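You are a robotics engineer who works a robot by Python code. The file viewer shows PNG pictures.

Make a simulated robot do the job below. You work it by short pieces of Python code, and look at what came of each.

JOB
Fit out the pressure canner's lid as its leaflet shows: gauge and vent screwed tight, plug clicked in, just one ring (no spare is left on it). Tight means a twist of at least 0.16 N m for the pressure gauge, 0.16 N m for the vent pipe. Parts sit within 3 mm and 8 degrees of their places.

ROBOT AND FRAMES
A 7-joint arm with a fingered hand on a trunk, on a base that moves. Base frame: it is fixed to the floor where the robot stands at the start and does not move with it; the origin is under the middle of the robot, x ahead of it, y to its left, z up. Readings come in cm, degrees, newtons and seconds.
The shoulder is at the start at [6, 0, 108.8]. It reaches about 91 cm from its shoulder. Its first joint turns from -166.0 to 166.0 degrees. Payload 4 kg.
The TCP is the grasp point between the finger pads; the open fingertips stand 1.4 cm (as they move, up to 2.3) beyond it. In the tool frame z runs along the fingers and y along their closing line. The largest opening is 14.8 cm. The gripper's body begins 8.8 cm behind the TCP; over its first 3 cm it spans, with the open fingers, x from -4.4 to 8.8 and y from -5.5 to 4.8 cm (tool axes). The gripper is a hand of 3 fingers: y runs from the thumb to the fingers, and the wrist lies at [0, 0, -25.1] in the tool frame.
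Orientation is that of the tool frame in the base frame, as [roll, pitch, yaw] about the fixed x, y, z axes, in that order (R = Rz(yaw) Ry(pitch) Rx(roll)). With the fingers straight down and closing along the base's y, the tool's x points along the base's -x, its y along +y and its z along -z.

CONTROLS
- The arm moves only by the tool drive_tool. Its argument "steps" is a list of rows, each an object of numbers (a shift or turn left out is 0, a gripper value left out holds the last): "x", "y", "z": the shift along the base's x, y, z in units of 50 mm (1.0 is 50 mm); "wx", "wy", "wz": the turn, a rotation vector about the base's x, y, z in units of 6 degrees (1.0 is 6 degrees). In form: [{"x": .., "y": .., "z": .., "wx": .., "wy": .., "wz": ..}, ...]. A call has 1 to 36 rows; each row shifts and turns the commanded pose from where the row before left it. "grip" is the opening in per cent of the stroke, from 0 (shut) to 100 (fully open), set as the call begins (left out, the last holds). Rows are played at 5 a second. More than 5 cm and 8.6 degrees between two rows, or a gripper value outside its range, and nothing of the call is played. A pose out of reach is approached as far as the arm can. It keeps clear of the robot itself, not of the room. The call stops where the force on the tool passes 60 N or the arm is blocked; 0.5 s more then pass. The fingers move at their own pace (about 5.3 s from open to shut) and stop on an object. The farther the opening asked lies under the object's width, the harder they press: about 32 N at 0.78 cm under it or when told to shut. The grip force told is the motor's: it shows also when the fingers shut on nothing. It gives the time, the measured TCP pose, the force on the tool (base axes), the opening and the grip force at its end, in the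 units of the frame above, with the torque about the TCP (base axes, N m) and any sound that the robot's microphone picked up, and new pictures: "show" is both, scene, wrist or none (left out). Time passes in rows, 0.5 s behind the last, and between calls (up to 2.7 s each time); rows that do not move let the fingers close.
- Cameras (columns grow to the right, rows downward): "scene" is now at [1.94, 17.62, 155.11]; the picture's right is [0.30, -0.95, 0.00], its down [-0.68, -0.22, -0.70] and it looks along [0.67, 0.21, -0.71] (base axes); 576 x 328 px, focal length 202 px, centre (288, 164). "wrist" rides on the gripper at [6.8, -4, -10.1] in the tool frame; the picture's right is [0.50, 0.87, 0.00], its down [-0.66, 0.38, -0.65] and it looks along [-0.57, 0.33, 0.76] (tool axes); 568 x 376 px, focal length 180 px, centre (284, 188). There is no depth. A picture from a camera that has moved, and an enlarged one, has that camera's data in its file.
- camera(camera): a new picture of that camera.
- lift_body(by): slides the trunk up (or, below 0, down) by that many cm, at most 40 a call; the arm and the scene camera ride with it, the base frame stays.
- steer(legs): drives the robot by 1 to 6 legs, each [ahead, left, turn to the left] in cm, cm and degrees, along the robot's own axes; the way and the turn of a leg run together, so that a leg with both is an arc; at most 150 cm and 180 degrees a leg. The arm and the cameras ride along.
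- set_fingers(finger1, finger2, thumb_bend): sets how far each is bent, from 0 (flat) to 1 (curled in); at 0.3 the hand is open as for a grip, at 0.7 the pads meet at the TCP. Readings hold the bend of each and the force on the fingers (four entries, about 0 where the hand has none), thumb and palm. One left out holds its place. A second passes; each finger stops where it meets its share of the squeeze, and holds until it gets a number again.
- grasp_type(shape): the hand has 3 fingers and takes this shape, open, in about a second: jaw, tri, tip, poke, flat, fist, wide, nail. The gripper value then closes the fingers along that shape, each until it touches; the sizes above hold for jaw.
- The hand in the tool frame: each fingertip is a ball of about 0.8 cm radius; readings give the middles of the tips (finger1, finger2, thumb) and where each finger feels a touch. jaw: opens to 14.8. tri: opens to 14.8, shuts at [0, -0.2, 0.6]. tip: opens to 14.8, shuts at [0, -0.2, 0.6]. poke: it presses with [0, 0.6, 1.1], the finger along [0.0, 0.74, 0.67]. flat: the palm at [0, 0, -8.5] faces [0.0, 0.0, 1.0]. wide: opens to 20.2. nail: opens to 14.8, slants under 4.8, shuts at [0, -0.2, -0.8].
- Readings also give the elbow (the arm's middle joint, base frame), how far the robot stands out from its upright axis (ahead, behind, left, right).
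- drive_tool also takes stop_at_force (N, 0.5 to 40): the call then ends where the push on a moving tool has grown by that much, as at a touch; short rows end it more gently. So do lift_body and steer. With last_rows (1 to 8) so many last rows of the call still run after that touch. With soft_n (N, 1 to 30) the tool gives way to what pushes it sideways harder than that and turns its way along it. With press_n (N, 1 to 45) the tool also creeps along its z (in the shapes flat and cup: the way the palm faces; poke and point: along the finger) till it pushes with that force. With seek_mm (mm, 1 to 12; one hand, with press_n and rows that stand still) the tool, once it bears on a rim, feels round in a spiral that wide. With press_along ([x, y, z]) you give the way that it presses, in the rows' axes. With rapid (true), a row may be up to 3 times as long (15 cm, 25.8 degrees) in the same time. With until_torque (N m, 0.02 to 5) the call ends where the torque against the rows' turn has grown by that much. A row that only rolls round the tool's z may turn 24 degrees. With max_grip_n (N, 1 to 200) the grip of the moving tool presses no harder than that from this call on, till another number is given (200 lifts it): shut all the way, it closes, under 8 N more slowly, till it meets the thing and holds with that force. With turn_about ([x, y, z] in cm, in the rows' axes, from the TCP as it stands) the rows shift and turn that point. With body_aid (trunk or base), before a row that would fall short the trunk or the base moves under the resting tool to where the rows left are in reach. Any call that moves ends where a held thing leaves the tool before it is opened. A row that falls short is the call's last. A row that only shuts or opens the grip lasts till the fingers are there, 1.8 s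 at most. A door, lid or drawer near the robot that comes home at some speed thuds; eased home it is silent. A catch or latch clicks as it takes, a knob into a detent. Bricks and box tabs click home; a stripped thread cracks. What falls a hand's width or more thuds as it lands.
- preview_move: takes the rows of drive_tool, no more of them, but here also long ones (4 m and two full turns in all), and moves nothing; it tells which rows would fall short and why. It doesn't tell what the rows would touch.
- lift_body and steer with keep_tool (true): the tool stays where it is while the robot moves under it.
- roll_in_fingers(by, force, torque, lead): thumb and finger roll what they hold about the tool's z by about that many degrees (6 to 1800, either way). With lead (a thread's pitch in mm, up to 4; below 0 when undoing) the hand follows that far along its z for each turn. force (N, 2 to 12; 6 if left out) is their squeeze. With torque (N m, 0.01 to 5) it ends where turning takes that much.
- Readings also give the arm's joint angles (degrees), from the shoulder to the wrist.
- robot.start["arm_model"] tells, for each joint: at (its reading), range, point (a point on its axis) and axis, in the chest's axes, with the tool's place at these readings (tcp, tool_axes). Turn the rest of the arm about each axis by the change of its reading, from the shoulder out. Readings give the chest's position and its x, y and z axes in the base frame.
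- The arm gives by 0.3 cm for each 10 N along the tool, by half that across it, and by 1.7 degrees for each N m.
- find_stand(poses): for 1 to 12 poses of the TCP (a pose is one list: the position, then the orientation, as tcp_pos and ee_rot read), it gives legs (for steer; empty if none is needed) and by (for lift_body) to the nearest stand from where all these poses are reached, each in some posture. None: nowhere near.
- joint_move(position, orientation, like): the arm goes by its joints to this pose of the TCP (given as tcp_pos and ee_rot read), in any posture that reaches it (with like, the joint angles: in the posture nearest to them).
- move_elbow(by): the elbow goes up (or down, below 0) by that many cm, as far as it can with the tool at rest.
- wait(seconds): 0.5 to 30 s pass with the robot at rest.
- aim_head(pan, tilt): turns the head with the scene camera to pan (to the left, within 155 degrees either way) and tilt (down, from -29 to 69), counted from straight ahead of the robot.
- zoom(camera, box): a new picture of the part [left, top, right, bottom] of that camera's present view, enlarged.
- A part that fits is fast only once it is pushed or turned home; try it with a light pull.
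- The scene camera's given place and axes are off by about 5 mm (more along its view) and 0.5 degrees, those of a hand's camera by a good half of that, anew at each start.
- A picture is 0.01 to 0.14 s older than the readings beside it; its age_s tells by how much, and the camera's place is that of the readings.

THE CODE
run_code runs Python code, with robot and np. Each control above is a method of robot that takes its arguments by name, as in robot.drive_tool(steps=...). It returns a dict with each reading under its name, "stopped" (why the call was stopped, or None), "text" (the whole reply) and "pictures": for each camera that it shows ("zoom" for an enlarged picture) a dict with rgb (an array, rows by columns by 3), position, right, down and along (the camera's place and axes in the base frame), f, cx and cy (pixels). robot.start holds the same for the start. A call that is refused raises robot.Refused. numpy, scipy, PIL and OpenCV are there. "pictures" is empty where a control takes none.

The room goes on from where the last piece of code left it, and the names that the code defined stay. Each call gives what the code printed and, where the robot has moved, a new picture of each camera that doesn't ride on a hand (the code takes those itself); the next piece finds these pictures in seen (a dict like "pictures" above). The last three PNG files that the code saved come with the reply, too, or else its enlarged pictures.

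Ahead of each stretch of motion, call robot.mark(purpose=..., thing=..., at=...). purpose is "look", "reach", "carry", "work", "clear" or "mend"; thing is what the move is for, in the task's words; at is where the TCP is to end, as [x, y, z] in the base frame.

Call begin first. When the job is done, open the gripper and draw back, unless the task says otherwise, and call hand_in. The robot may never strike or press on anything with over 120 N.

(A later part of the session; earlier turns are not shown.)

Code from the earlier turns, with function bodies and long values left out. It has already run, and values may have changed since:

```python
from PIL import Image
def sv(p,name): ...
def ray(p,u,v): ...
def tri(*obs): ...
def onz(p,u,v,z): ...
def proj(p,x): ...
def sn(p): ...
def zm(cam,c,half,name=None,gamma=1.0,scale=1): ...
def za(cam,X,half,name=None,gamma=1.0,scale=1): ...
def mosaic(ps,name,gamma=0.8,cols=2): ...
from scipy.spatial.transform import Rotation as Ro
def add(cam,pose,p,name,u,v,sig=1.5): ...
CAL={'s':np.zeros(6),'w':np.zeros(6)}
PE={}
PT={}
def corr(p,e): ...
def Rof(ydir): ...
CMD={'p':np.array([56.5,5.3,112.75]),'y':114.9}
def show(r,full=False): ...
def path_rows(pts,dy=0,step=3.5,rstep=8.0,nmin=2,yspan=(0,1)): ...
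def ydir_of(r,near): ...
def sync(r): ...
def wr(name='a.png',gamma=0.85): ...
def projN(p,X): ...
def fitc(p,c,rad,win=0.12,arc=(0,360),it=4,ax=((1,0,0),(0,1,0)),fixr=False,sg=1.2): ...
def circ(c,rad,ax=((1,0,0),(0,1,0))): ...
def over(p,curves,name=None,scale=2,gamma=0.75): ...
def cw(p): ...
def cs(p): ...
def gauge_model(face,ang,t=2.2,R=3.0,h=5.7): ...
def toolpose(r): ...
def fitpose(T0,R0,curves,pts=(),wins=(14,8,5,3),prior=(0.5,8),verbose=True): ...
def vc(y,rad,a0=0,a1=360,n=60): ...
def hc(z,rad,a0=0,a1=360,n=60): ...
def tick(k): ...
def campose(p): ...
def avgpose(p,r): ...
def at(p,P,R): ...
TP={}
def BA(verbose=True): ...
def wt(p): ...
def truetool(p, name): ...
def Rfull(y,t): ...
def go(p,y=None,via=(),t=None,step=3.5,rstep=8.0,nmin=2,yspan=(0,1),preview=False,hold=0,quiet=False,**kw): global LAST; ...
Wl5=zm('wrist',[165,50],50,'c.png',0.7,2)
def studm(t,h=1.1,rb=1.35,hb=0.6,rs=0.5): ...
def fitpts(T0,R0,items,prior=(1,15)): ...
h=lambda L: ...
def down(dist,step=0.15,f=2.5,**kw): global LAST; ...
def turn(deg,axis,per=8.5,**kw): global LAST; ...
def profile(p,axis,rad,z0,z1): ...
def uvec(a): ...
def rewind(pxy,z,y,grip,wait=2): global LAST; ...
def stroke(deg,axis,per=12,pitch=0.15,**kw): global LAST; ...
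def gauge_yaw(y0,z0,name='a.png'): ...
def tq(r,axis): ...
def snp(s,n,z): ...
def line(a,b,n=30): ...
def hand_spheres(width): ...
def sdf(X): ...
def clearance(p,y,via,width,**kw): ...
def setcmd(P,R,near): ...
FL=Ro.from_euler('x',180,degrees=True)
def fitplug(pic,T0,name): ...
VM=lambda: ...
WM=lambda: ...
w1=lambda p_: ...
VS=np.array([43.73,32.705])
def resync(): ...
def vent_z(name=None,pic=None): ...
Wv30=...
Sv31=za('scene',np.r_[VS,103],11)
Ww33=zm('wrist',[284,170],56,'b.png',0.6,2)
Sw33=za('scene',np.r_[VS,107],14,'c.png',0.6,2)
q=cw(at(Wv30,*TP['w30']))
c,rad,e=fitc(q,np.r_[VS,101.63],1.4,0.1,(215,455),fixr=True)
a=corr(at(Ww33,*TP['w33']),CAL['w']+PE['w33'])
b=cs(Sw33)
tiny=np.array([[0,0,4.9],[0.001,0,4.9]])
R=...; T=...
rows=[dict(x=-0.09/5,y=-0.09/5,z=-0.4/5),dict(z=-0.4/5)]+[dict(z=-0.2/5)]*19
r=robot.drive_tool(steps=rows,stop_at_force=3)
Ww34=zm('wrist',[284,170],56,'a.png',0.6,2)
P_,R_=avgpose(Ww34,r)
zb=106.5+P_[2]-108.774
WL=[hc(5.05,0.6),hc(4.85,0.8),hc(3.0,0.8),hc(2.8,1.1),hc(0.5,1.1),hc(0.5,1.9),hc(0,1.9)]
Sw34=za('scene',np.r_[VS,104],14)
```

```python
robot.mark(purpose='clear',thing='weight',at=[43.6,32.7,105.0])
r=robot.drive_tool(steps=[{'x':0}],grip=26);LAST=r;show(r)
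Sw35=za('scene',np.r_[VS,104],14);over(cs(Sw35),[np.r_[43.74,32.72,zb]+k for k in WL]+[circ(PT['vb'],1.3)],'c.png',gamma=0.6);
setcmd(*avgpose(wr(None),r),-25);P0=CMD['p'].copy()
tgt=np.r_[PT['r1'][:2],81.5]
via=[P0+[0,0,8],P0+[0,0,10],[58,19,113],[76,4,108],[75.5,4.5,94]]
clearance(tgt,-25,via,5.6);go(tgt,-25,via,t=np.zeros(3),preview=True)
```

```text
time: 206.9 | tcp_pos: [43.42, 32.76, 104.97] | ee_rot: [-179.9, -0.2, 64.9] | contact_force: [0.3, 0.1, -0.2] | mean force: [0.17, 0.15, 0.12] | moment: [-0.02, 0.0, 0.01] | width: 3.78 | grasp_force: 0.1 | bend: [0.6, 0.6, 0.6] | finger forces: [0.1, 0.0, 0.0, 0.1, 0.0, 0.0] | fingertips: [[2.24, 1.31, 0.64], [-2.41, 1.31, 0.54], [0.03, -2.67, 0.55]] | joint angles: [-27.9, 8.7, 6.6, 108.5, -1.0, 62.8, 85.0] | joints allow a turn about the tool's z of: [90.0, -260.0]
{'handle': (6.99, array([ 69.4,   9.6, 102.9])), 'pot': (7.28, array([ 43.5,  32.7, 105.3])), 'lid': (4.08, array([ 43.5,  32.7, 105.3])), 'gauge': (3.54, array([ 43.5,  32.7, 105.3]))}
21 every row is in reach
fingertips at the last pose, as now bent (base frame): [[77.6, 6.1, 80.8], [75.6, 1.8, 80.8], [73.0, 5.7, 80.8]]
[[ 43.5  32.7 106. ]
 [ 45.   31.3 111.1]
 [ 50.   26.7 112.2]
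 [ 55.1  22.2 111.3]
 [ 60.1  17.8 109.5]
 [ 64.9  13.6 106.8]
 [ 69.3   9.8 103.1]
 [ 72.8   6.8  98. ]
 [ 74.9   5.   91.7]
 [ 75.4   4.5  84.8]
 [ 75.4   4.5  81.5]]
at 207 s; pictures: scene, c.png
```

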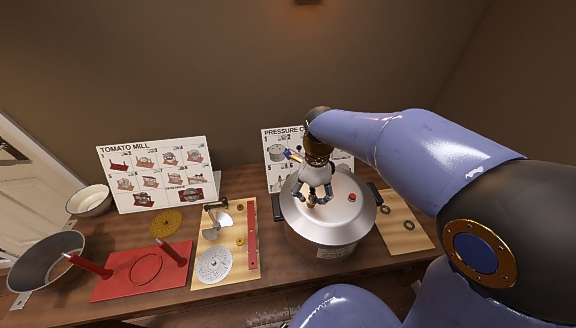

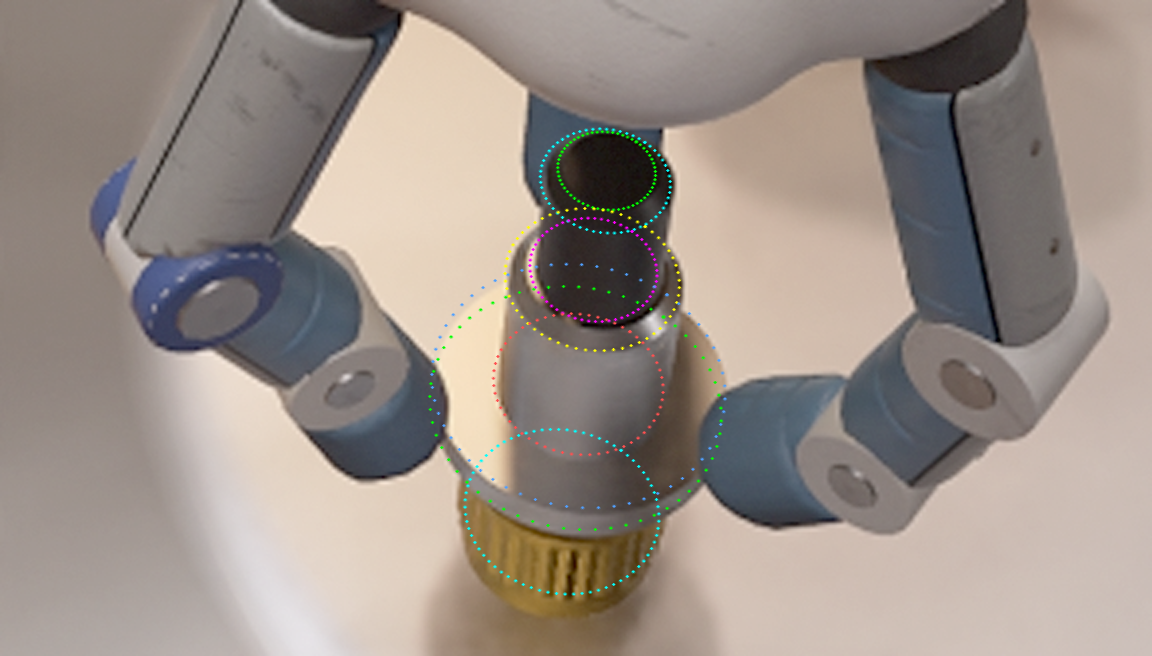

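```python
robot.mark(purpose='reach',thing='ring',at=[75.4,4.5,78.6])
r=go(tgt,-25,via,t=np.zeros(3),step=3.2,grip=36)
W36=wr(None);TP['w36']=avgpose(W36,r)
Wr36=zm('wrist',[284,150],40)
q=cw(at(Wr36,*TP['w36']));c,rad,e=fitc(q,PT['r1'],2.11,0.2);print('ring',c,rad,e,TP['w36'][0]);cr=c
RL=[hc(0,2.11),hc(0,1.27),hc(-0.1,1.17),hc(-0.9,2.11),hc(-0.8,1.17)]
over(q,[c+k for k in RL],'a.png');
Sw36=za('scene',np.r_[VS,104],13);over(cs(Sw36),[np.r_[43.74,32.72,zb-0.03]+k for k in WL]+[circ(PT['vb'],1.3)],'b.png',gamma=0.6);
Image.fromarray(Wl5['rgb']).crop((250,110,330,190)).rotate(-90).resize((800,800),Image.BICUBIC).point(lambda v:int(255*(v/255)**0.7)).save('c.png')
```

```text
time: 211.9 | tcp_pos: [75.4, 4.48, 81.38] | ee_rot: [179.9, -0.1, 64.9] | contact_force: [0.3, 0.4, 0.7] | moment: [-0.01, 0.0, 0.0] | width: 5.22 | grasp_force: 0.0 | bend: [0.56, 0.56, 0.56] | finger forces: [0.0, 0.1, 0.1, 0.1, 0.0, 0.0] | fingertips: [[2.99, 1.69, 0.65], [-3.05, 1.6, 0.6], [-0.01, -3.34, 0.61]] | joint angles: [12.9, 49.7, -9.1, 88.5, 10.1, 42.5, 23.9] | joints allow a turn about the tool's z of: [180.0, -240.0]
ring [75.356  4.46  78.144] 2.114615057060359 0.0029866877623865307 [75.457  4.466 81.472]
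at 212 s; pictures: scene, a.png, b.png, c.png
```

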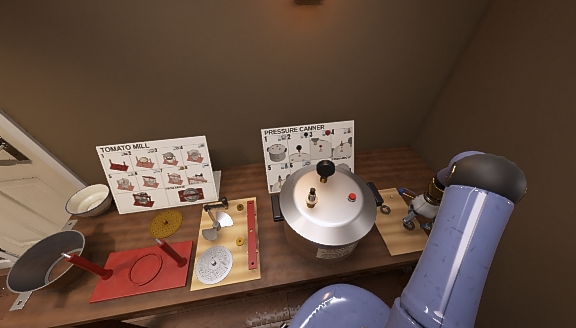

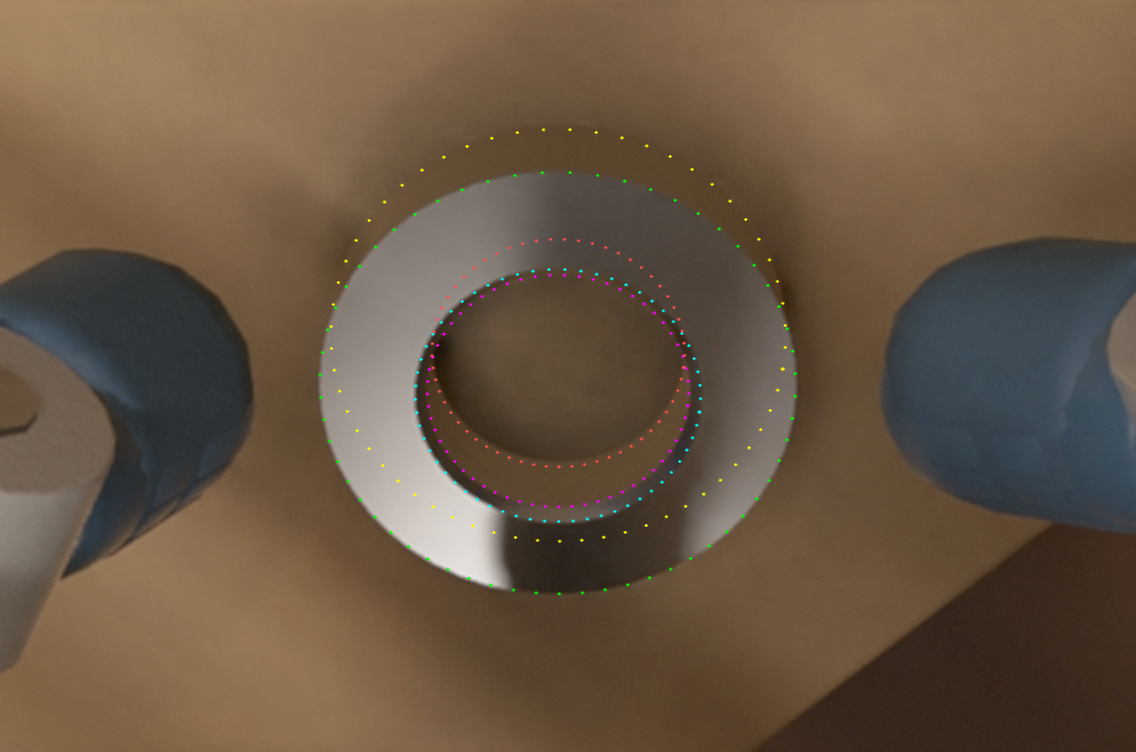

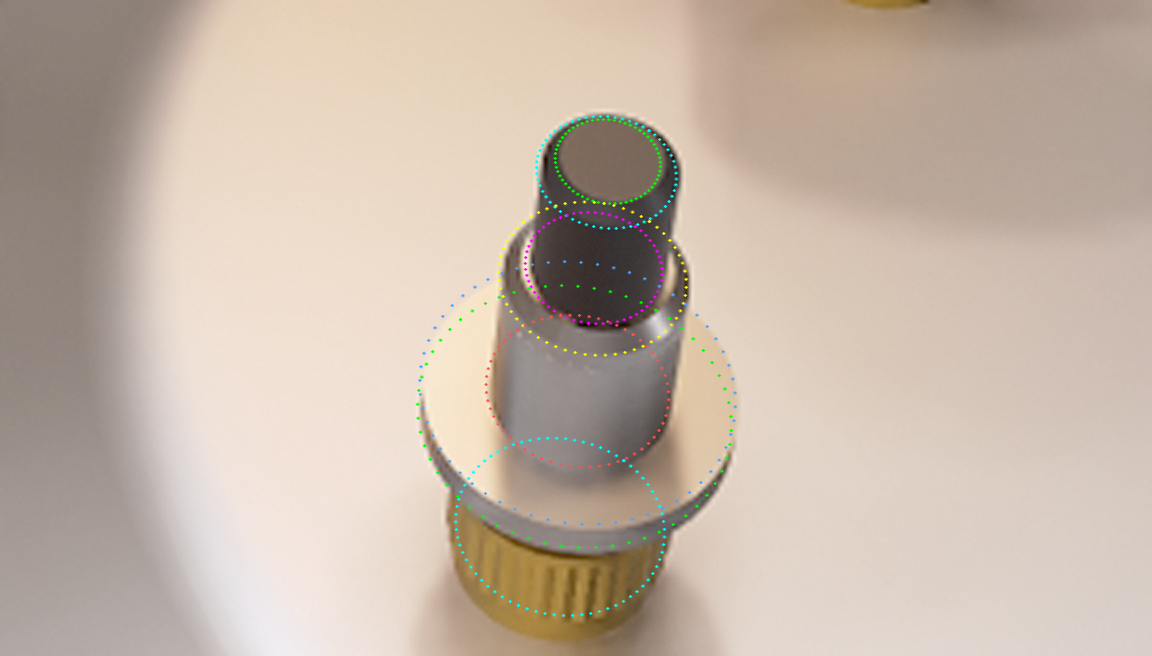

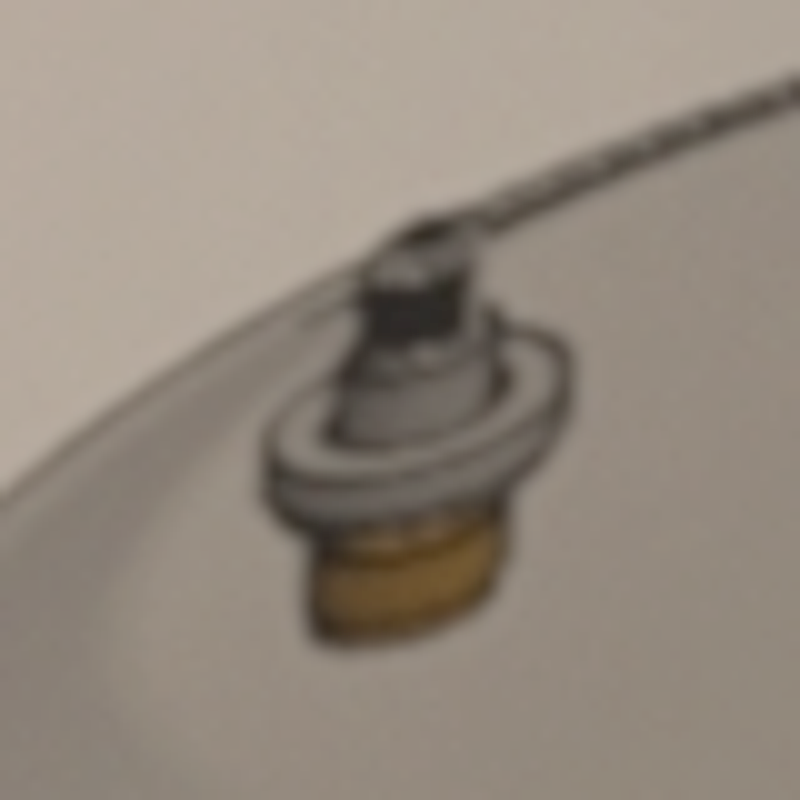

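```python
setcmd(*TP['w36'],-25);d=cr[:2]-CMD['p'][:2]
rows=[dict(x=float(d[0]/5),y=float(d[1]/5),z=-0.5/5)]+[dict(z=-0.5/5)]*3+[dict(z=-0.25/5)]*2+[dict(z=-0.12/5)]*4
r=robot.drive_tool(steps=rows,stop_at_force=3);LAST=r;show(r)
r=robot.drive_tool(steps=[{'x':0}]*2,grip=0,max_grip_n=7);LAST=r;show(r)
Wr37=zm('wrist',[284,168],44)
a=wt(Wr37);T,R=fitpose(np.array([0,0,0.35]),FL,[(a,hc(0,2.11,0,360,120),1),(a,hc(0,1.27),1)],wins=(12,8,5,3))
over(a,[T+R.apply(k) for k in RL],'a.png');RT,RR=T,R
```

```text
time: 215.3 | tcp_pos: [75.28, 4.5, 78.59] | ee_rot: [179.8, -0.1, 64.9] | contact_force: [0.0, 0.9, 0.4] | moment: [-0.01, -0.01, -0.01] | width: 5.27 | grasp_force: 0.1 | bend: [0.56, 0.56, 0.56] | finger forces: [0.2, 0.4, 0.0, 0.1, 0.1, 0.0] | fingertips: [[2.99, 1.69, 0.65], [-3.05, 1.6, 0.6], [-0.01, -3.34, 0.61]] | touch: [[3.05, 1.56, 1.55], [-3.12, 1.58, 1.52], -] | joint angles: [13.3, 52.9, -8.5, 88.3, 10.6, 39.4, 23.4] | joints allow a turn about the tool's z of: [180.0, -240.0] | stopped in row 10: the force on the tool changed by as much as was asked; the commanded pose now lies on the row's line, as far along as the tool got
time: 216.6 | tcp_pos: [75.3, 4.57, 78.51] | ee_rot: [179.8, -0.1, 64.9] | contact_force: [0.4, 0.0, 0.0] | mean force: [0.09, 0.1, 0.79] | moment: [0.0, 0.05, -0.02] | width: 3.75 | grasp_force: 6.0 | bend: [0.6, 0.6, 0.6] | finger forces: [5.2, 4.9, 0.0, 0.0, 5.5, 0.1] | fingertips: [[2.32, 1.3, 0.55], [-2.24, 1.34, 0.53], [0.01, -2.47, 0.57]] | touch: [[1.93, 1.05, 0.56], [-1.73, 1.07, 0.49], [0.03, -1.97, 0.72]] | joint angles: [13.3, 52.9, -8.5, 88.4, 10.6, 39.3, 23.5] | joints allow a turn about the tool's z of: [180.0, -240.0]
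fit [0.05  0.116 0.358] axis [ 0.01  -0.001 -1.   ] ydir -89.5 med 0.18
at 217 s; pictures: scene, a.png
```

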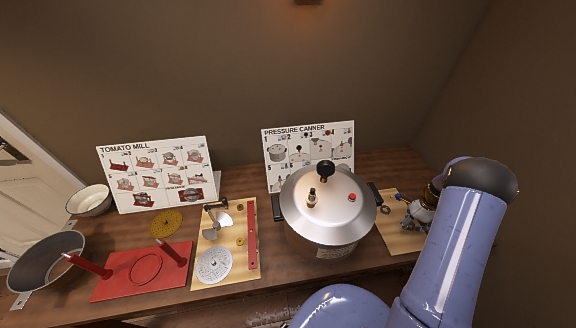

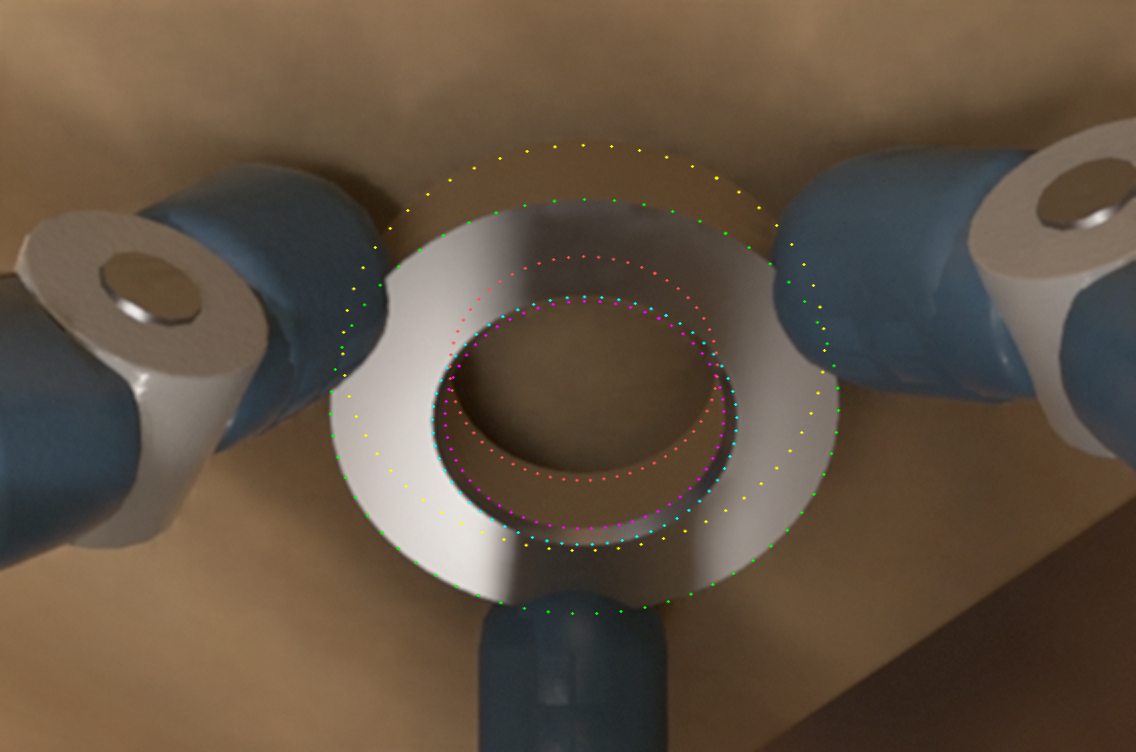

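```python
robot.mark(purpose='carry',thing='ring',at=[43.7,32.7,104.5])
P_,R_=avgpose(Wr37,r);CMD['p']=P_.copy();P0=P_.copy()
tgt=np.r_[43.74,32.70,109.65]-Rof(-25).apply(RT)
via=[P0+[0,0,10],P0+[0,0,30],[60,16,115],tgt+[0.7,-0.6,3.0]]
clearance(tgt,-25,via,3.8)
r=go(tgt,-25,via,step=2.8)
W38=wr(None);TP['w38']=avgpose(W38,r)
Wr38=zm('wrist',[284,156],52)
a=wt(Wr38);RT,RR=fitpose(RT,RR,[(a,hc(0,2.11,0,360,120),1),(a,hc(0,1.27),1)],wins=(8,5,3))
over(a,[RT+RR.apply(k) for k in RL[:2]],'a.png',gamma=0.6)
P_,R_=TP['w38'];T=P_+R_.apply(RT);print(T)
Sr38=za('scene',np.r_[VS,107.5],14);over(cs(Sr38),[T+(R_*RR).apply(k) for k in RL[:2]],'b.png',gamma=0.6);
```

```text
{'handle': (7.26, array([ 70.4,   8.5, 101. ])), 'pot': (9.5, array([ 67.1,  11.2, 105.1])), 'lid': (8.37, array([ 69.9,   8.9, 101.7])), 'gauge': (4.91, array([ 46.8,  29.6, 111.8]))}
time: 222.1 | tcp_pos: [43.69, 32.79, 110.04] | ee_rot: [179.8, -0.1, 64.9] | contact_force: [0.2, 0.3, -0.6] | moment: [0.01, 0.03, -0.01] | width: 3.63 | grasp_force: 7.1 | bend: [0.6, 0.6, 0.61] | finger forces: [5.7, 5.4, 0.0, 0.0, 5.8, 0.0] | fingertips: [[2.3, 1.38, 0.61], [-2.29, 1.27, 0.57], [0.01, -2.47, 0.57]] | touch: [[1.78, 1.01, 0.69], [-1.83, 1.05, 0.61], [-0.03, -1.95, 0.59]] | joint angles: [-27.7, 6.4, 6.9, 102.1, -1.0, 71.5, 85.0] | joints allow a turn about the tool's z of: [90.0, -260.0]
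fit [-0.009  0.085  0.428] axis [ 0.004 -0.008 -1.   ] ydir -90.3 med 0.26
[ 43.74   32.68  109.601]
at 222 s; pictures: scene, a.png, b.png
```

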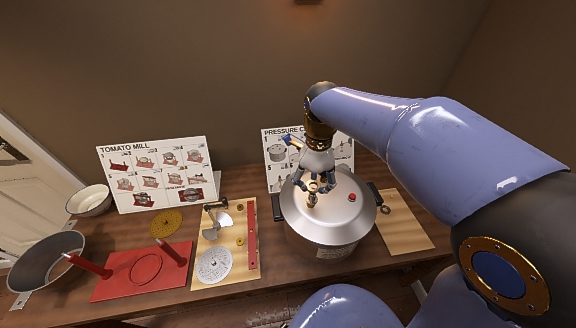

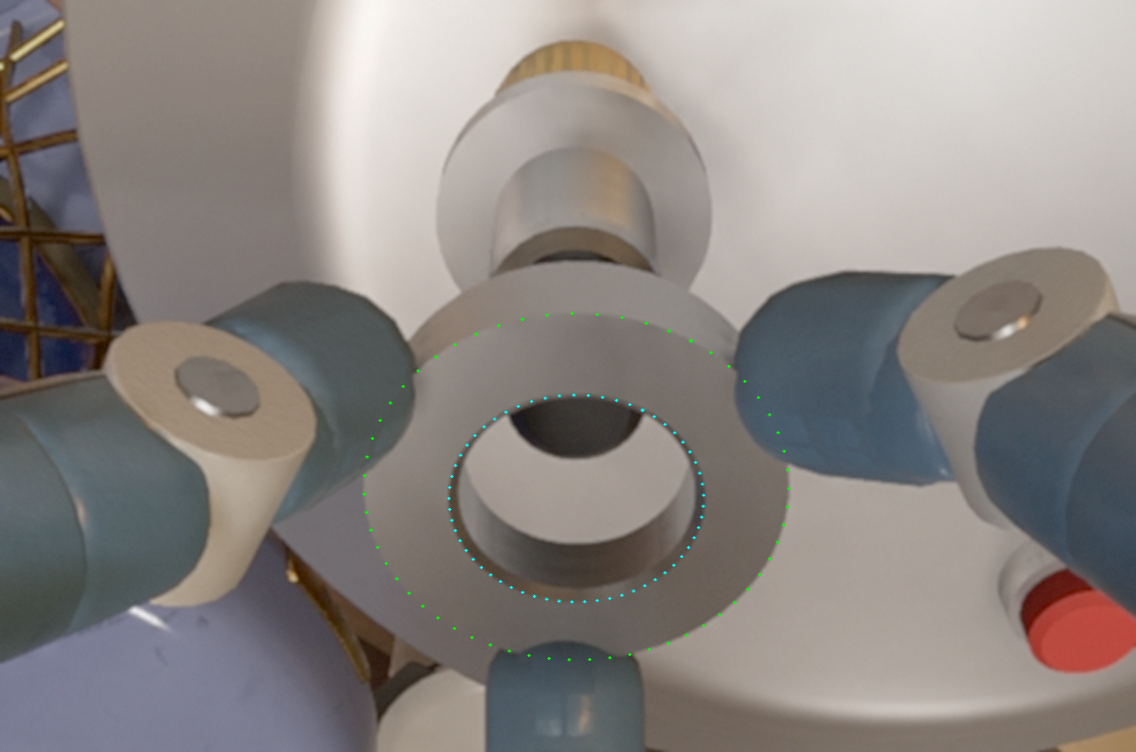

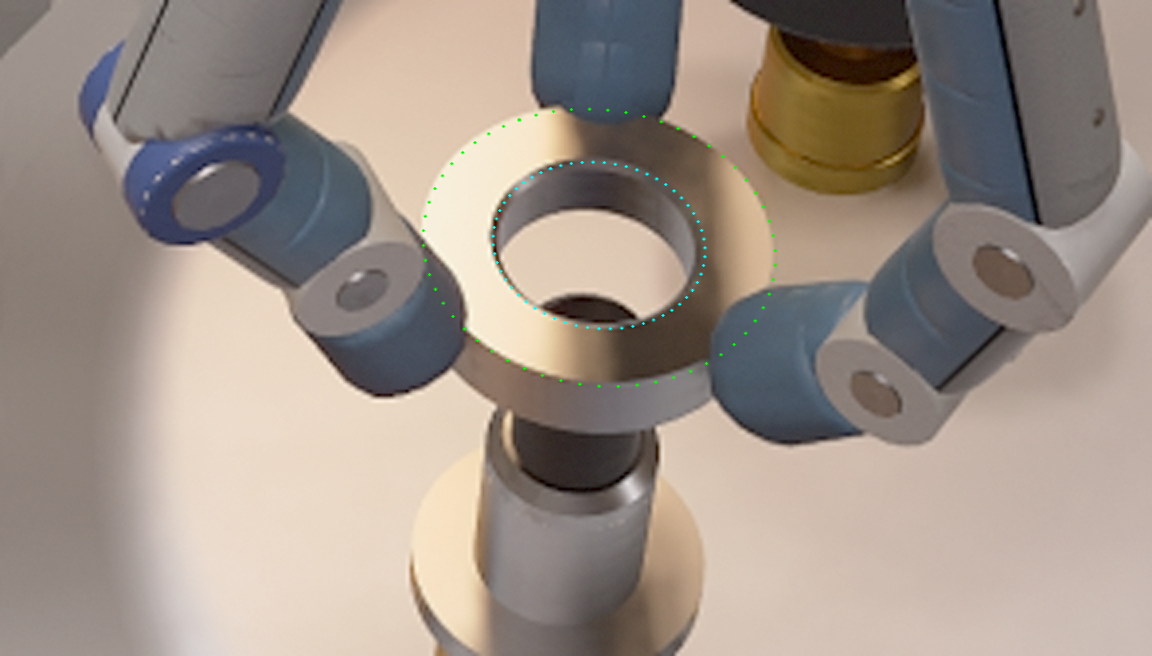

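```python
rows=[dict(y=-0.02/5,z=-0.45/5)]+[dict(z=-0.45/5)]*5+[dict(z=-0.25/5)]*9+[dict(z=-0.15/5)]*6
r=robot.drive_tool(steps=rows,stop_at_force=2.5);LAST=r;show(r)
Wr39=zm('wrist',[284,180],56,'a.png',0.6,2);P_,R_=avgpose(Wr39,r);T=P_+R_.apply(RT);print(P_,T)
Sr39=za('scene',np.r_[VS,104],14);over(cs(Sr39),[np.r_[43.74,32.70,104.15]+k for k in RL[:2]]+[np.r_[43.74,32.70,zb-0.05]+k for k in WL[:1]],'b.png',gamma=0.6);
```

```text
time: 226.7 | tcp_pos: [43.59, 32.73, 104.46] | ee_rot: [179.8, -0.1, 64.9] | contact_force: [0.6, 0.4, 0.6] | moment: [0.0, -0.02, 0.01] | width: 3.69 | grasp_force: 7.2 | bend: [0.6, 0.6, 0.61] | finger forces: [6.8, 5.9, 0.0, 0.0, 6.6, 0.0] | fingertips: [[2.3, 1.38, 0.61], [-2.28, 1.3, 0.49], [0.01, -2.47, 0.57]] | touch: [[1.97, 1.02, 0.6], [-1.85, 1.13, 0.5], [0.01, -1.98, 0.64]] | joint angles: [-27.7, 9.1, 7.0, 108.9, -1.4, 62.0, 85.4] | joints allow a turn about the tool's z of: [90.0, -260.0] | stopped in row 21: the force on the tool changed by as much as was asked; the commanded pose now lies on the row's line, as far along as the tool got
[ 43.6    32.706 104.482] [ 43.674  32.661 104.054]
at 227 s; pictures: scene, a.png, b.png
```

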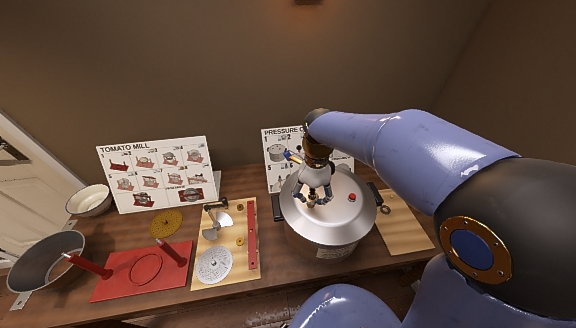

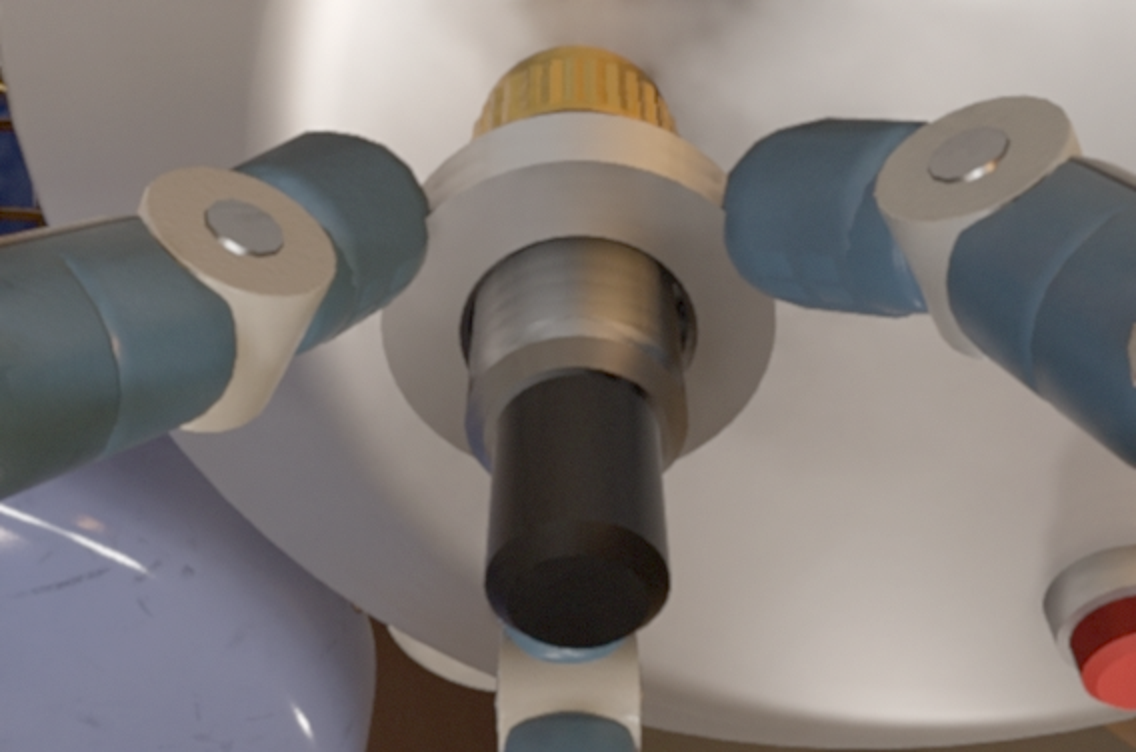

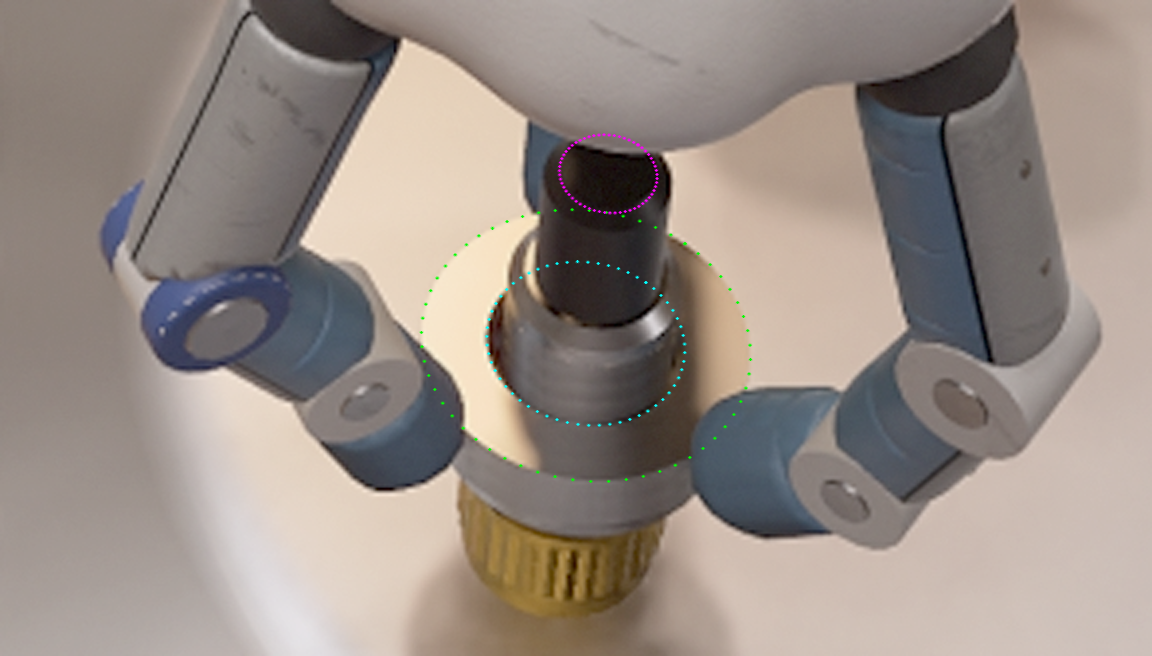

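```python
robot.mark(purpose='clear',thing='ring',at=[47,12,117])
r=robot.drive_tool(steps=[{'x':0}],grip=38);LAST=r
CMD['p']=avgpose(wr(None),r)[0];P0=CMD['p'].copy()
r=go([47,12,117],-25,[P0+[0,0,9],P0+[0,0,13]],step=3.0,grip=70)
Sf=za('scene',np.r_[VS,104],13);over(cs(Sf),[np.r_[43.74,32.70,104.15]+k for k in RL[:2]]+[np.r_[43.74,32.70,zb-0.05]+k for k in WL[:1]],'a.png',gamma=0.6)
Sf2=za('scene',[56,24,97],48,'b.png',0.75,2)
print(proj(cs(Sf2),PT['r2'])*2,proj(cs(Sf2),PT['bush']+[0,0,1])*2)
wr('c.png');
```

```text
time: 230.9 | tcp_pos: [47.01, 11.88, 116.94] | ee_rot: [179.9, -0.2, 64.9] | contact_force: [0.2, 0.4, 0.8] | moment: [-0.03, 0.0, 0.0] | width: 10.34 | grasp_force: 0.1 | bend: [0.42, 0.42, 0.43] | finger forces: [0.0, 0.0, 0.0, 0.0, 0.0, 0.0] | fingertips: [[5.21, 3.02, 0.66], [-5.23, 3.16, 0.61], [0.01, -6.01, 0.61]] | joint angles: [-14.6, -16.1, -8.6, 112.7, -2.4, 83.1, 56.7] | joints allow a turn about the tool's z of: [120.0, -290.0]
[805.484 384.984] [581.426 290.62 ]
at 231 s; pictures: scene, a.png, b.png, c.png
```

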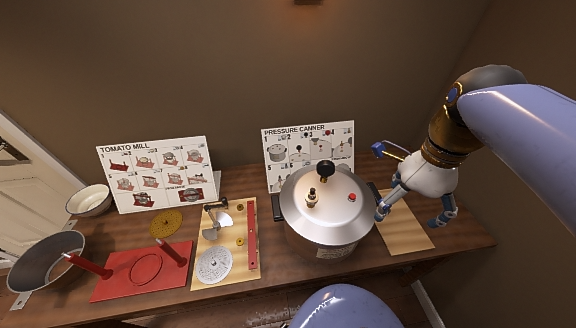

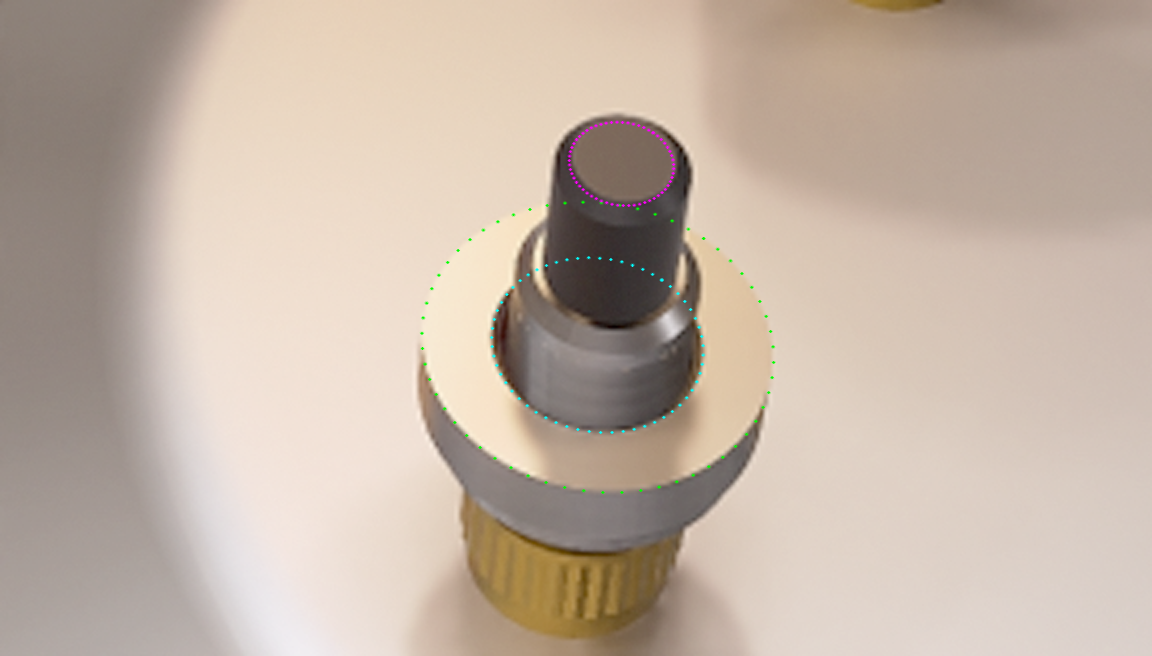

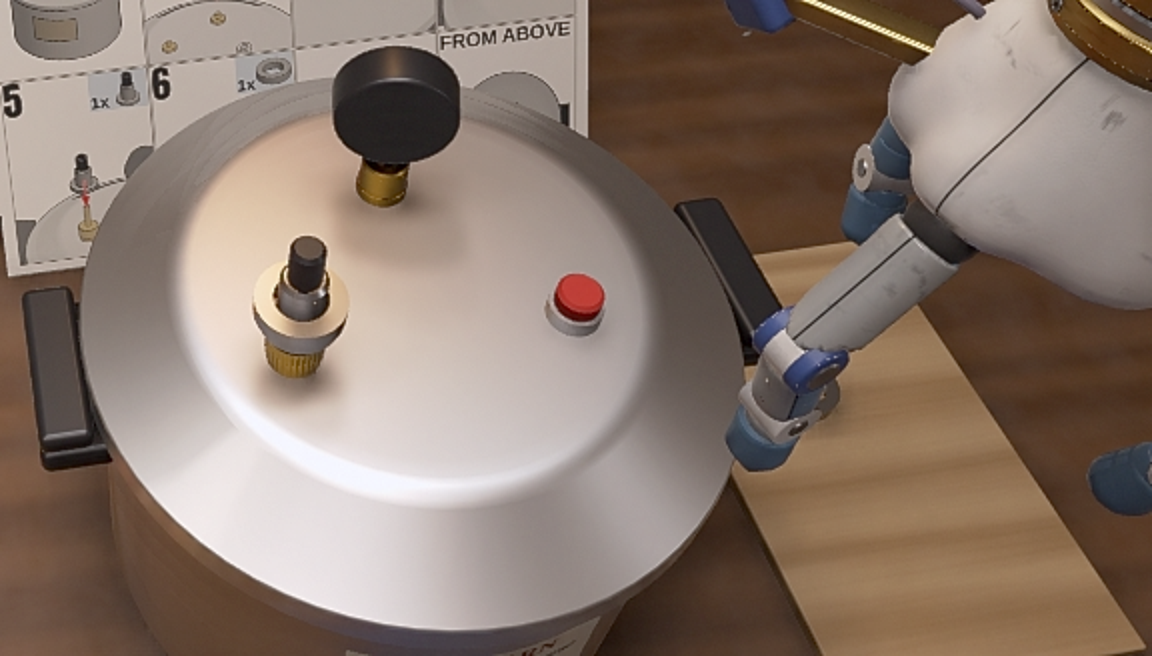

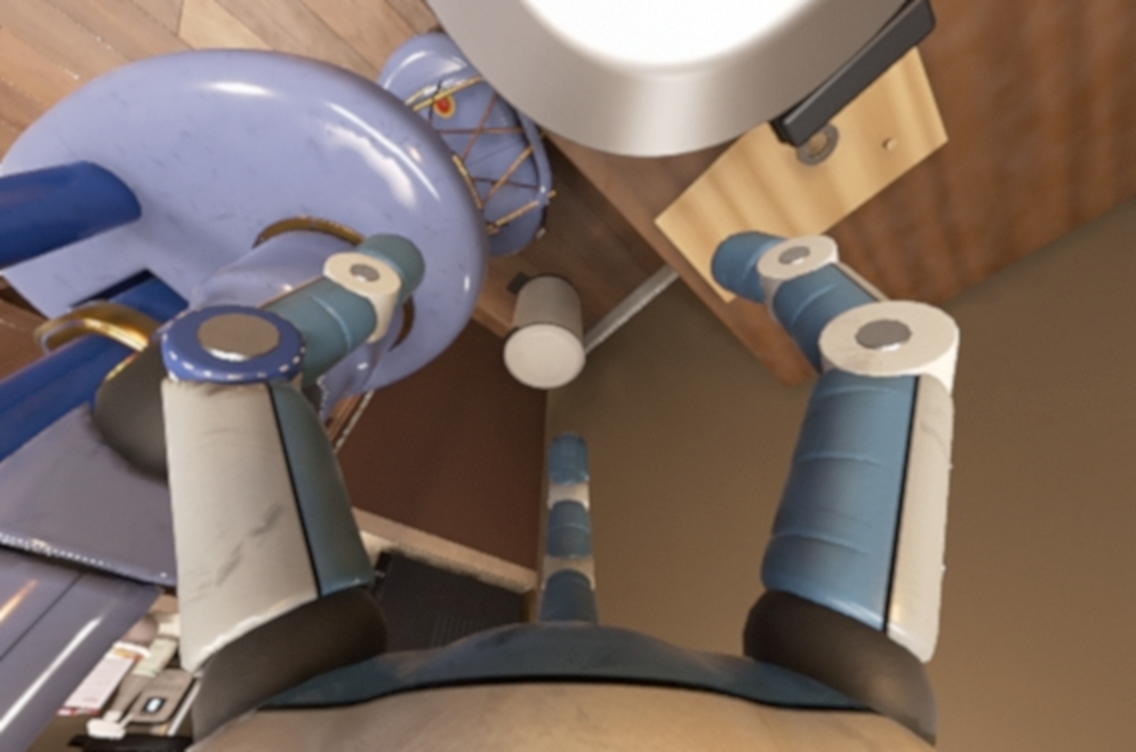

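Request:
hand_in()

```text
Handed in.
```

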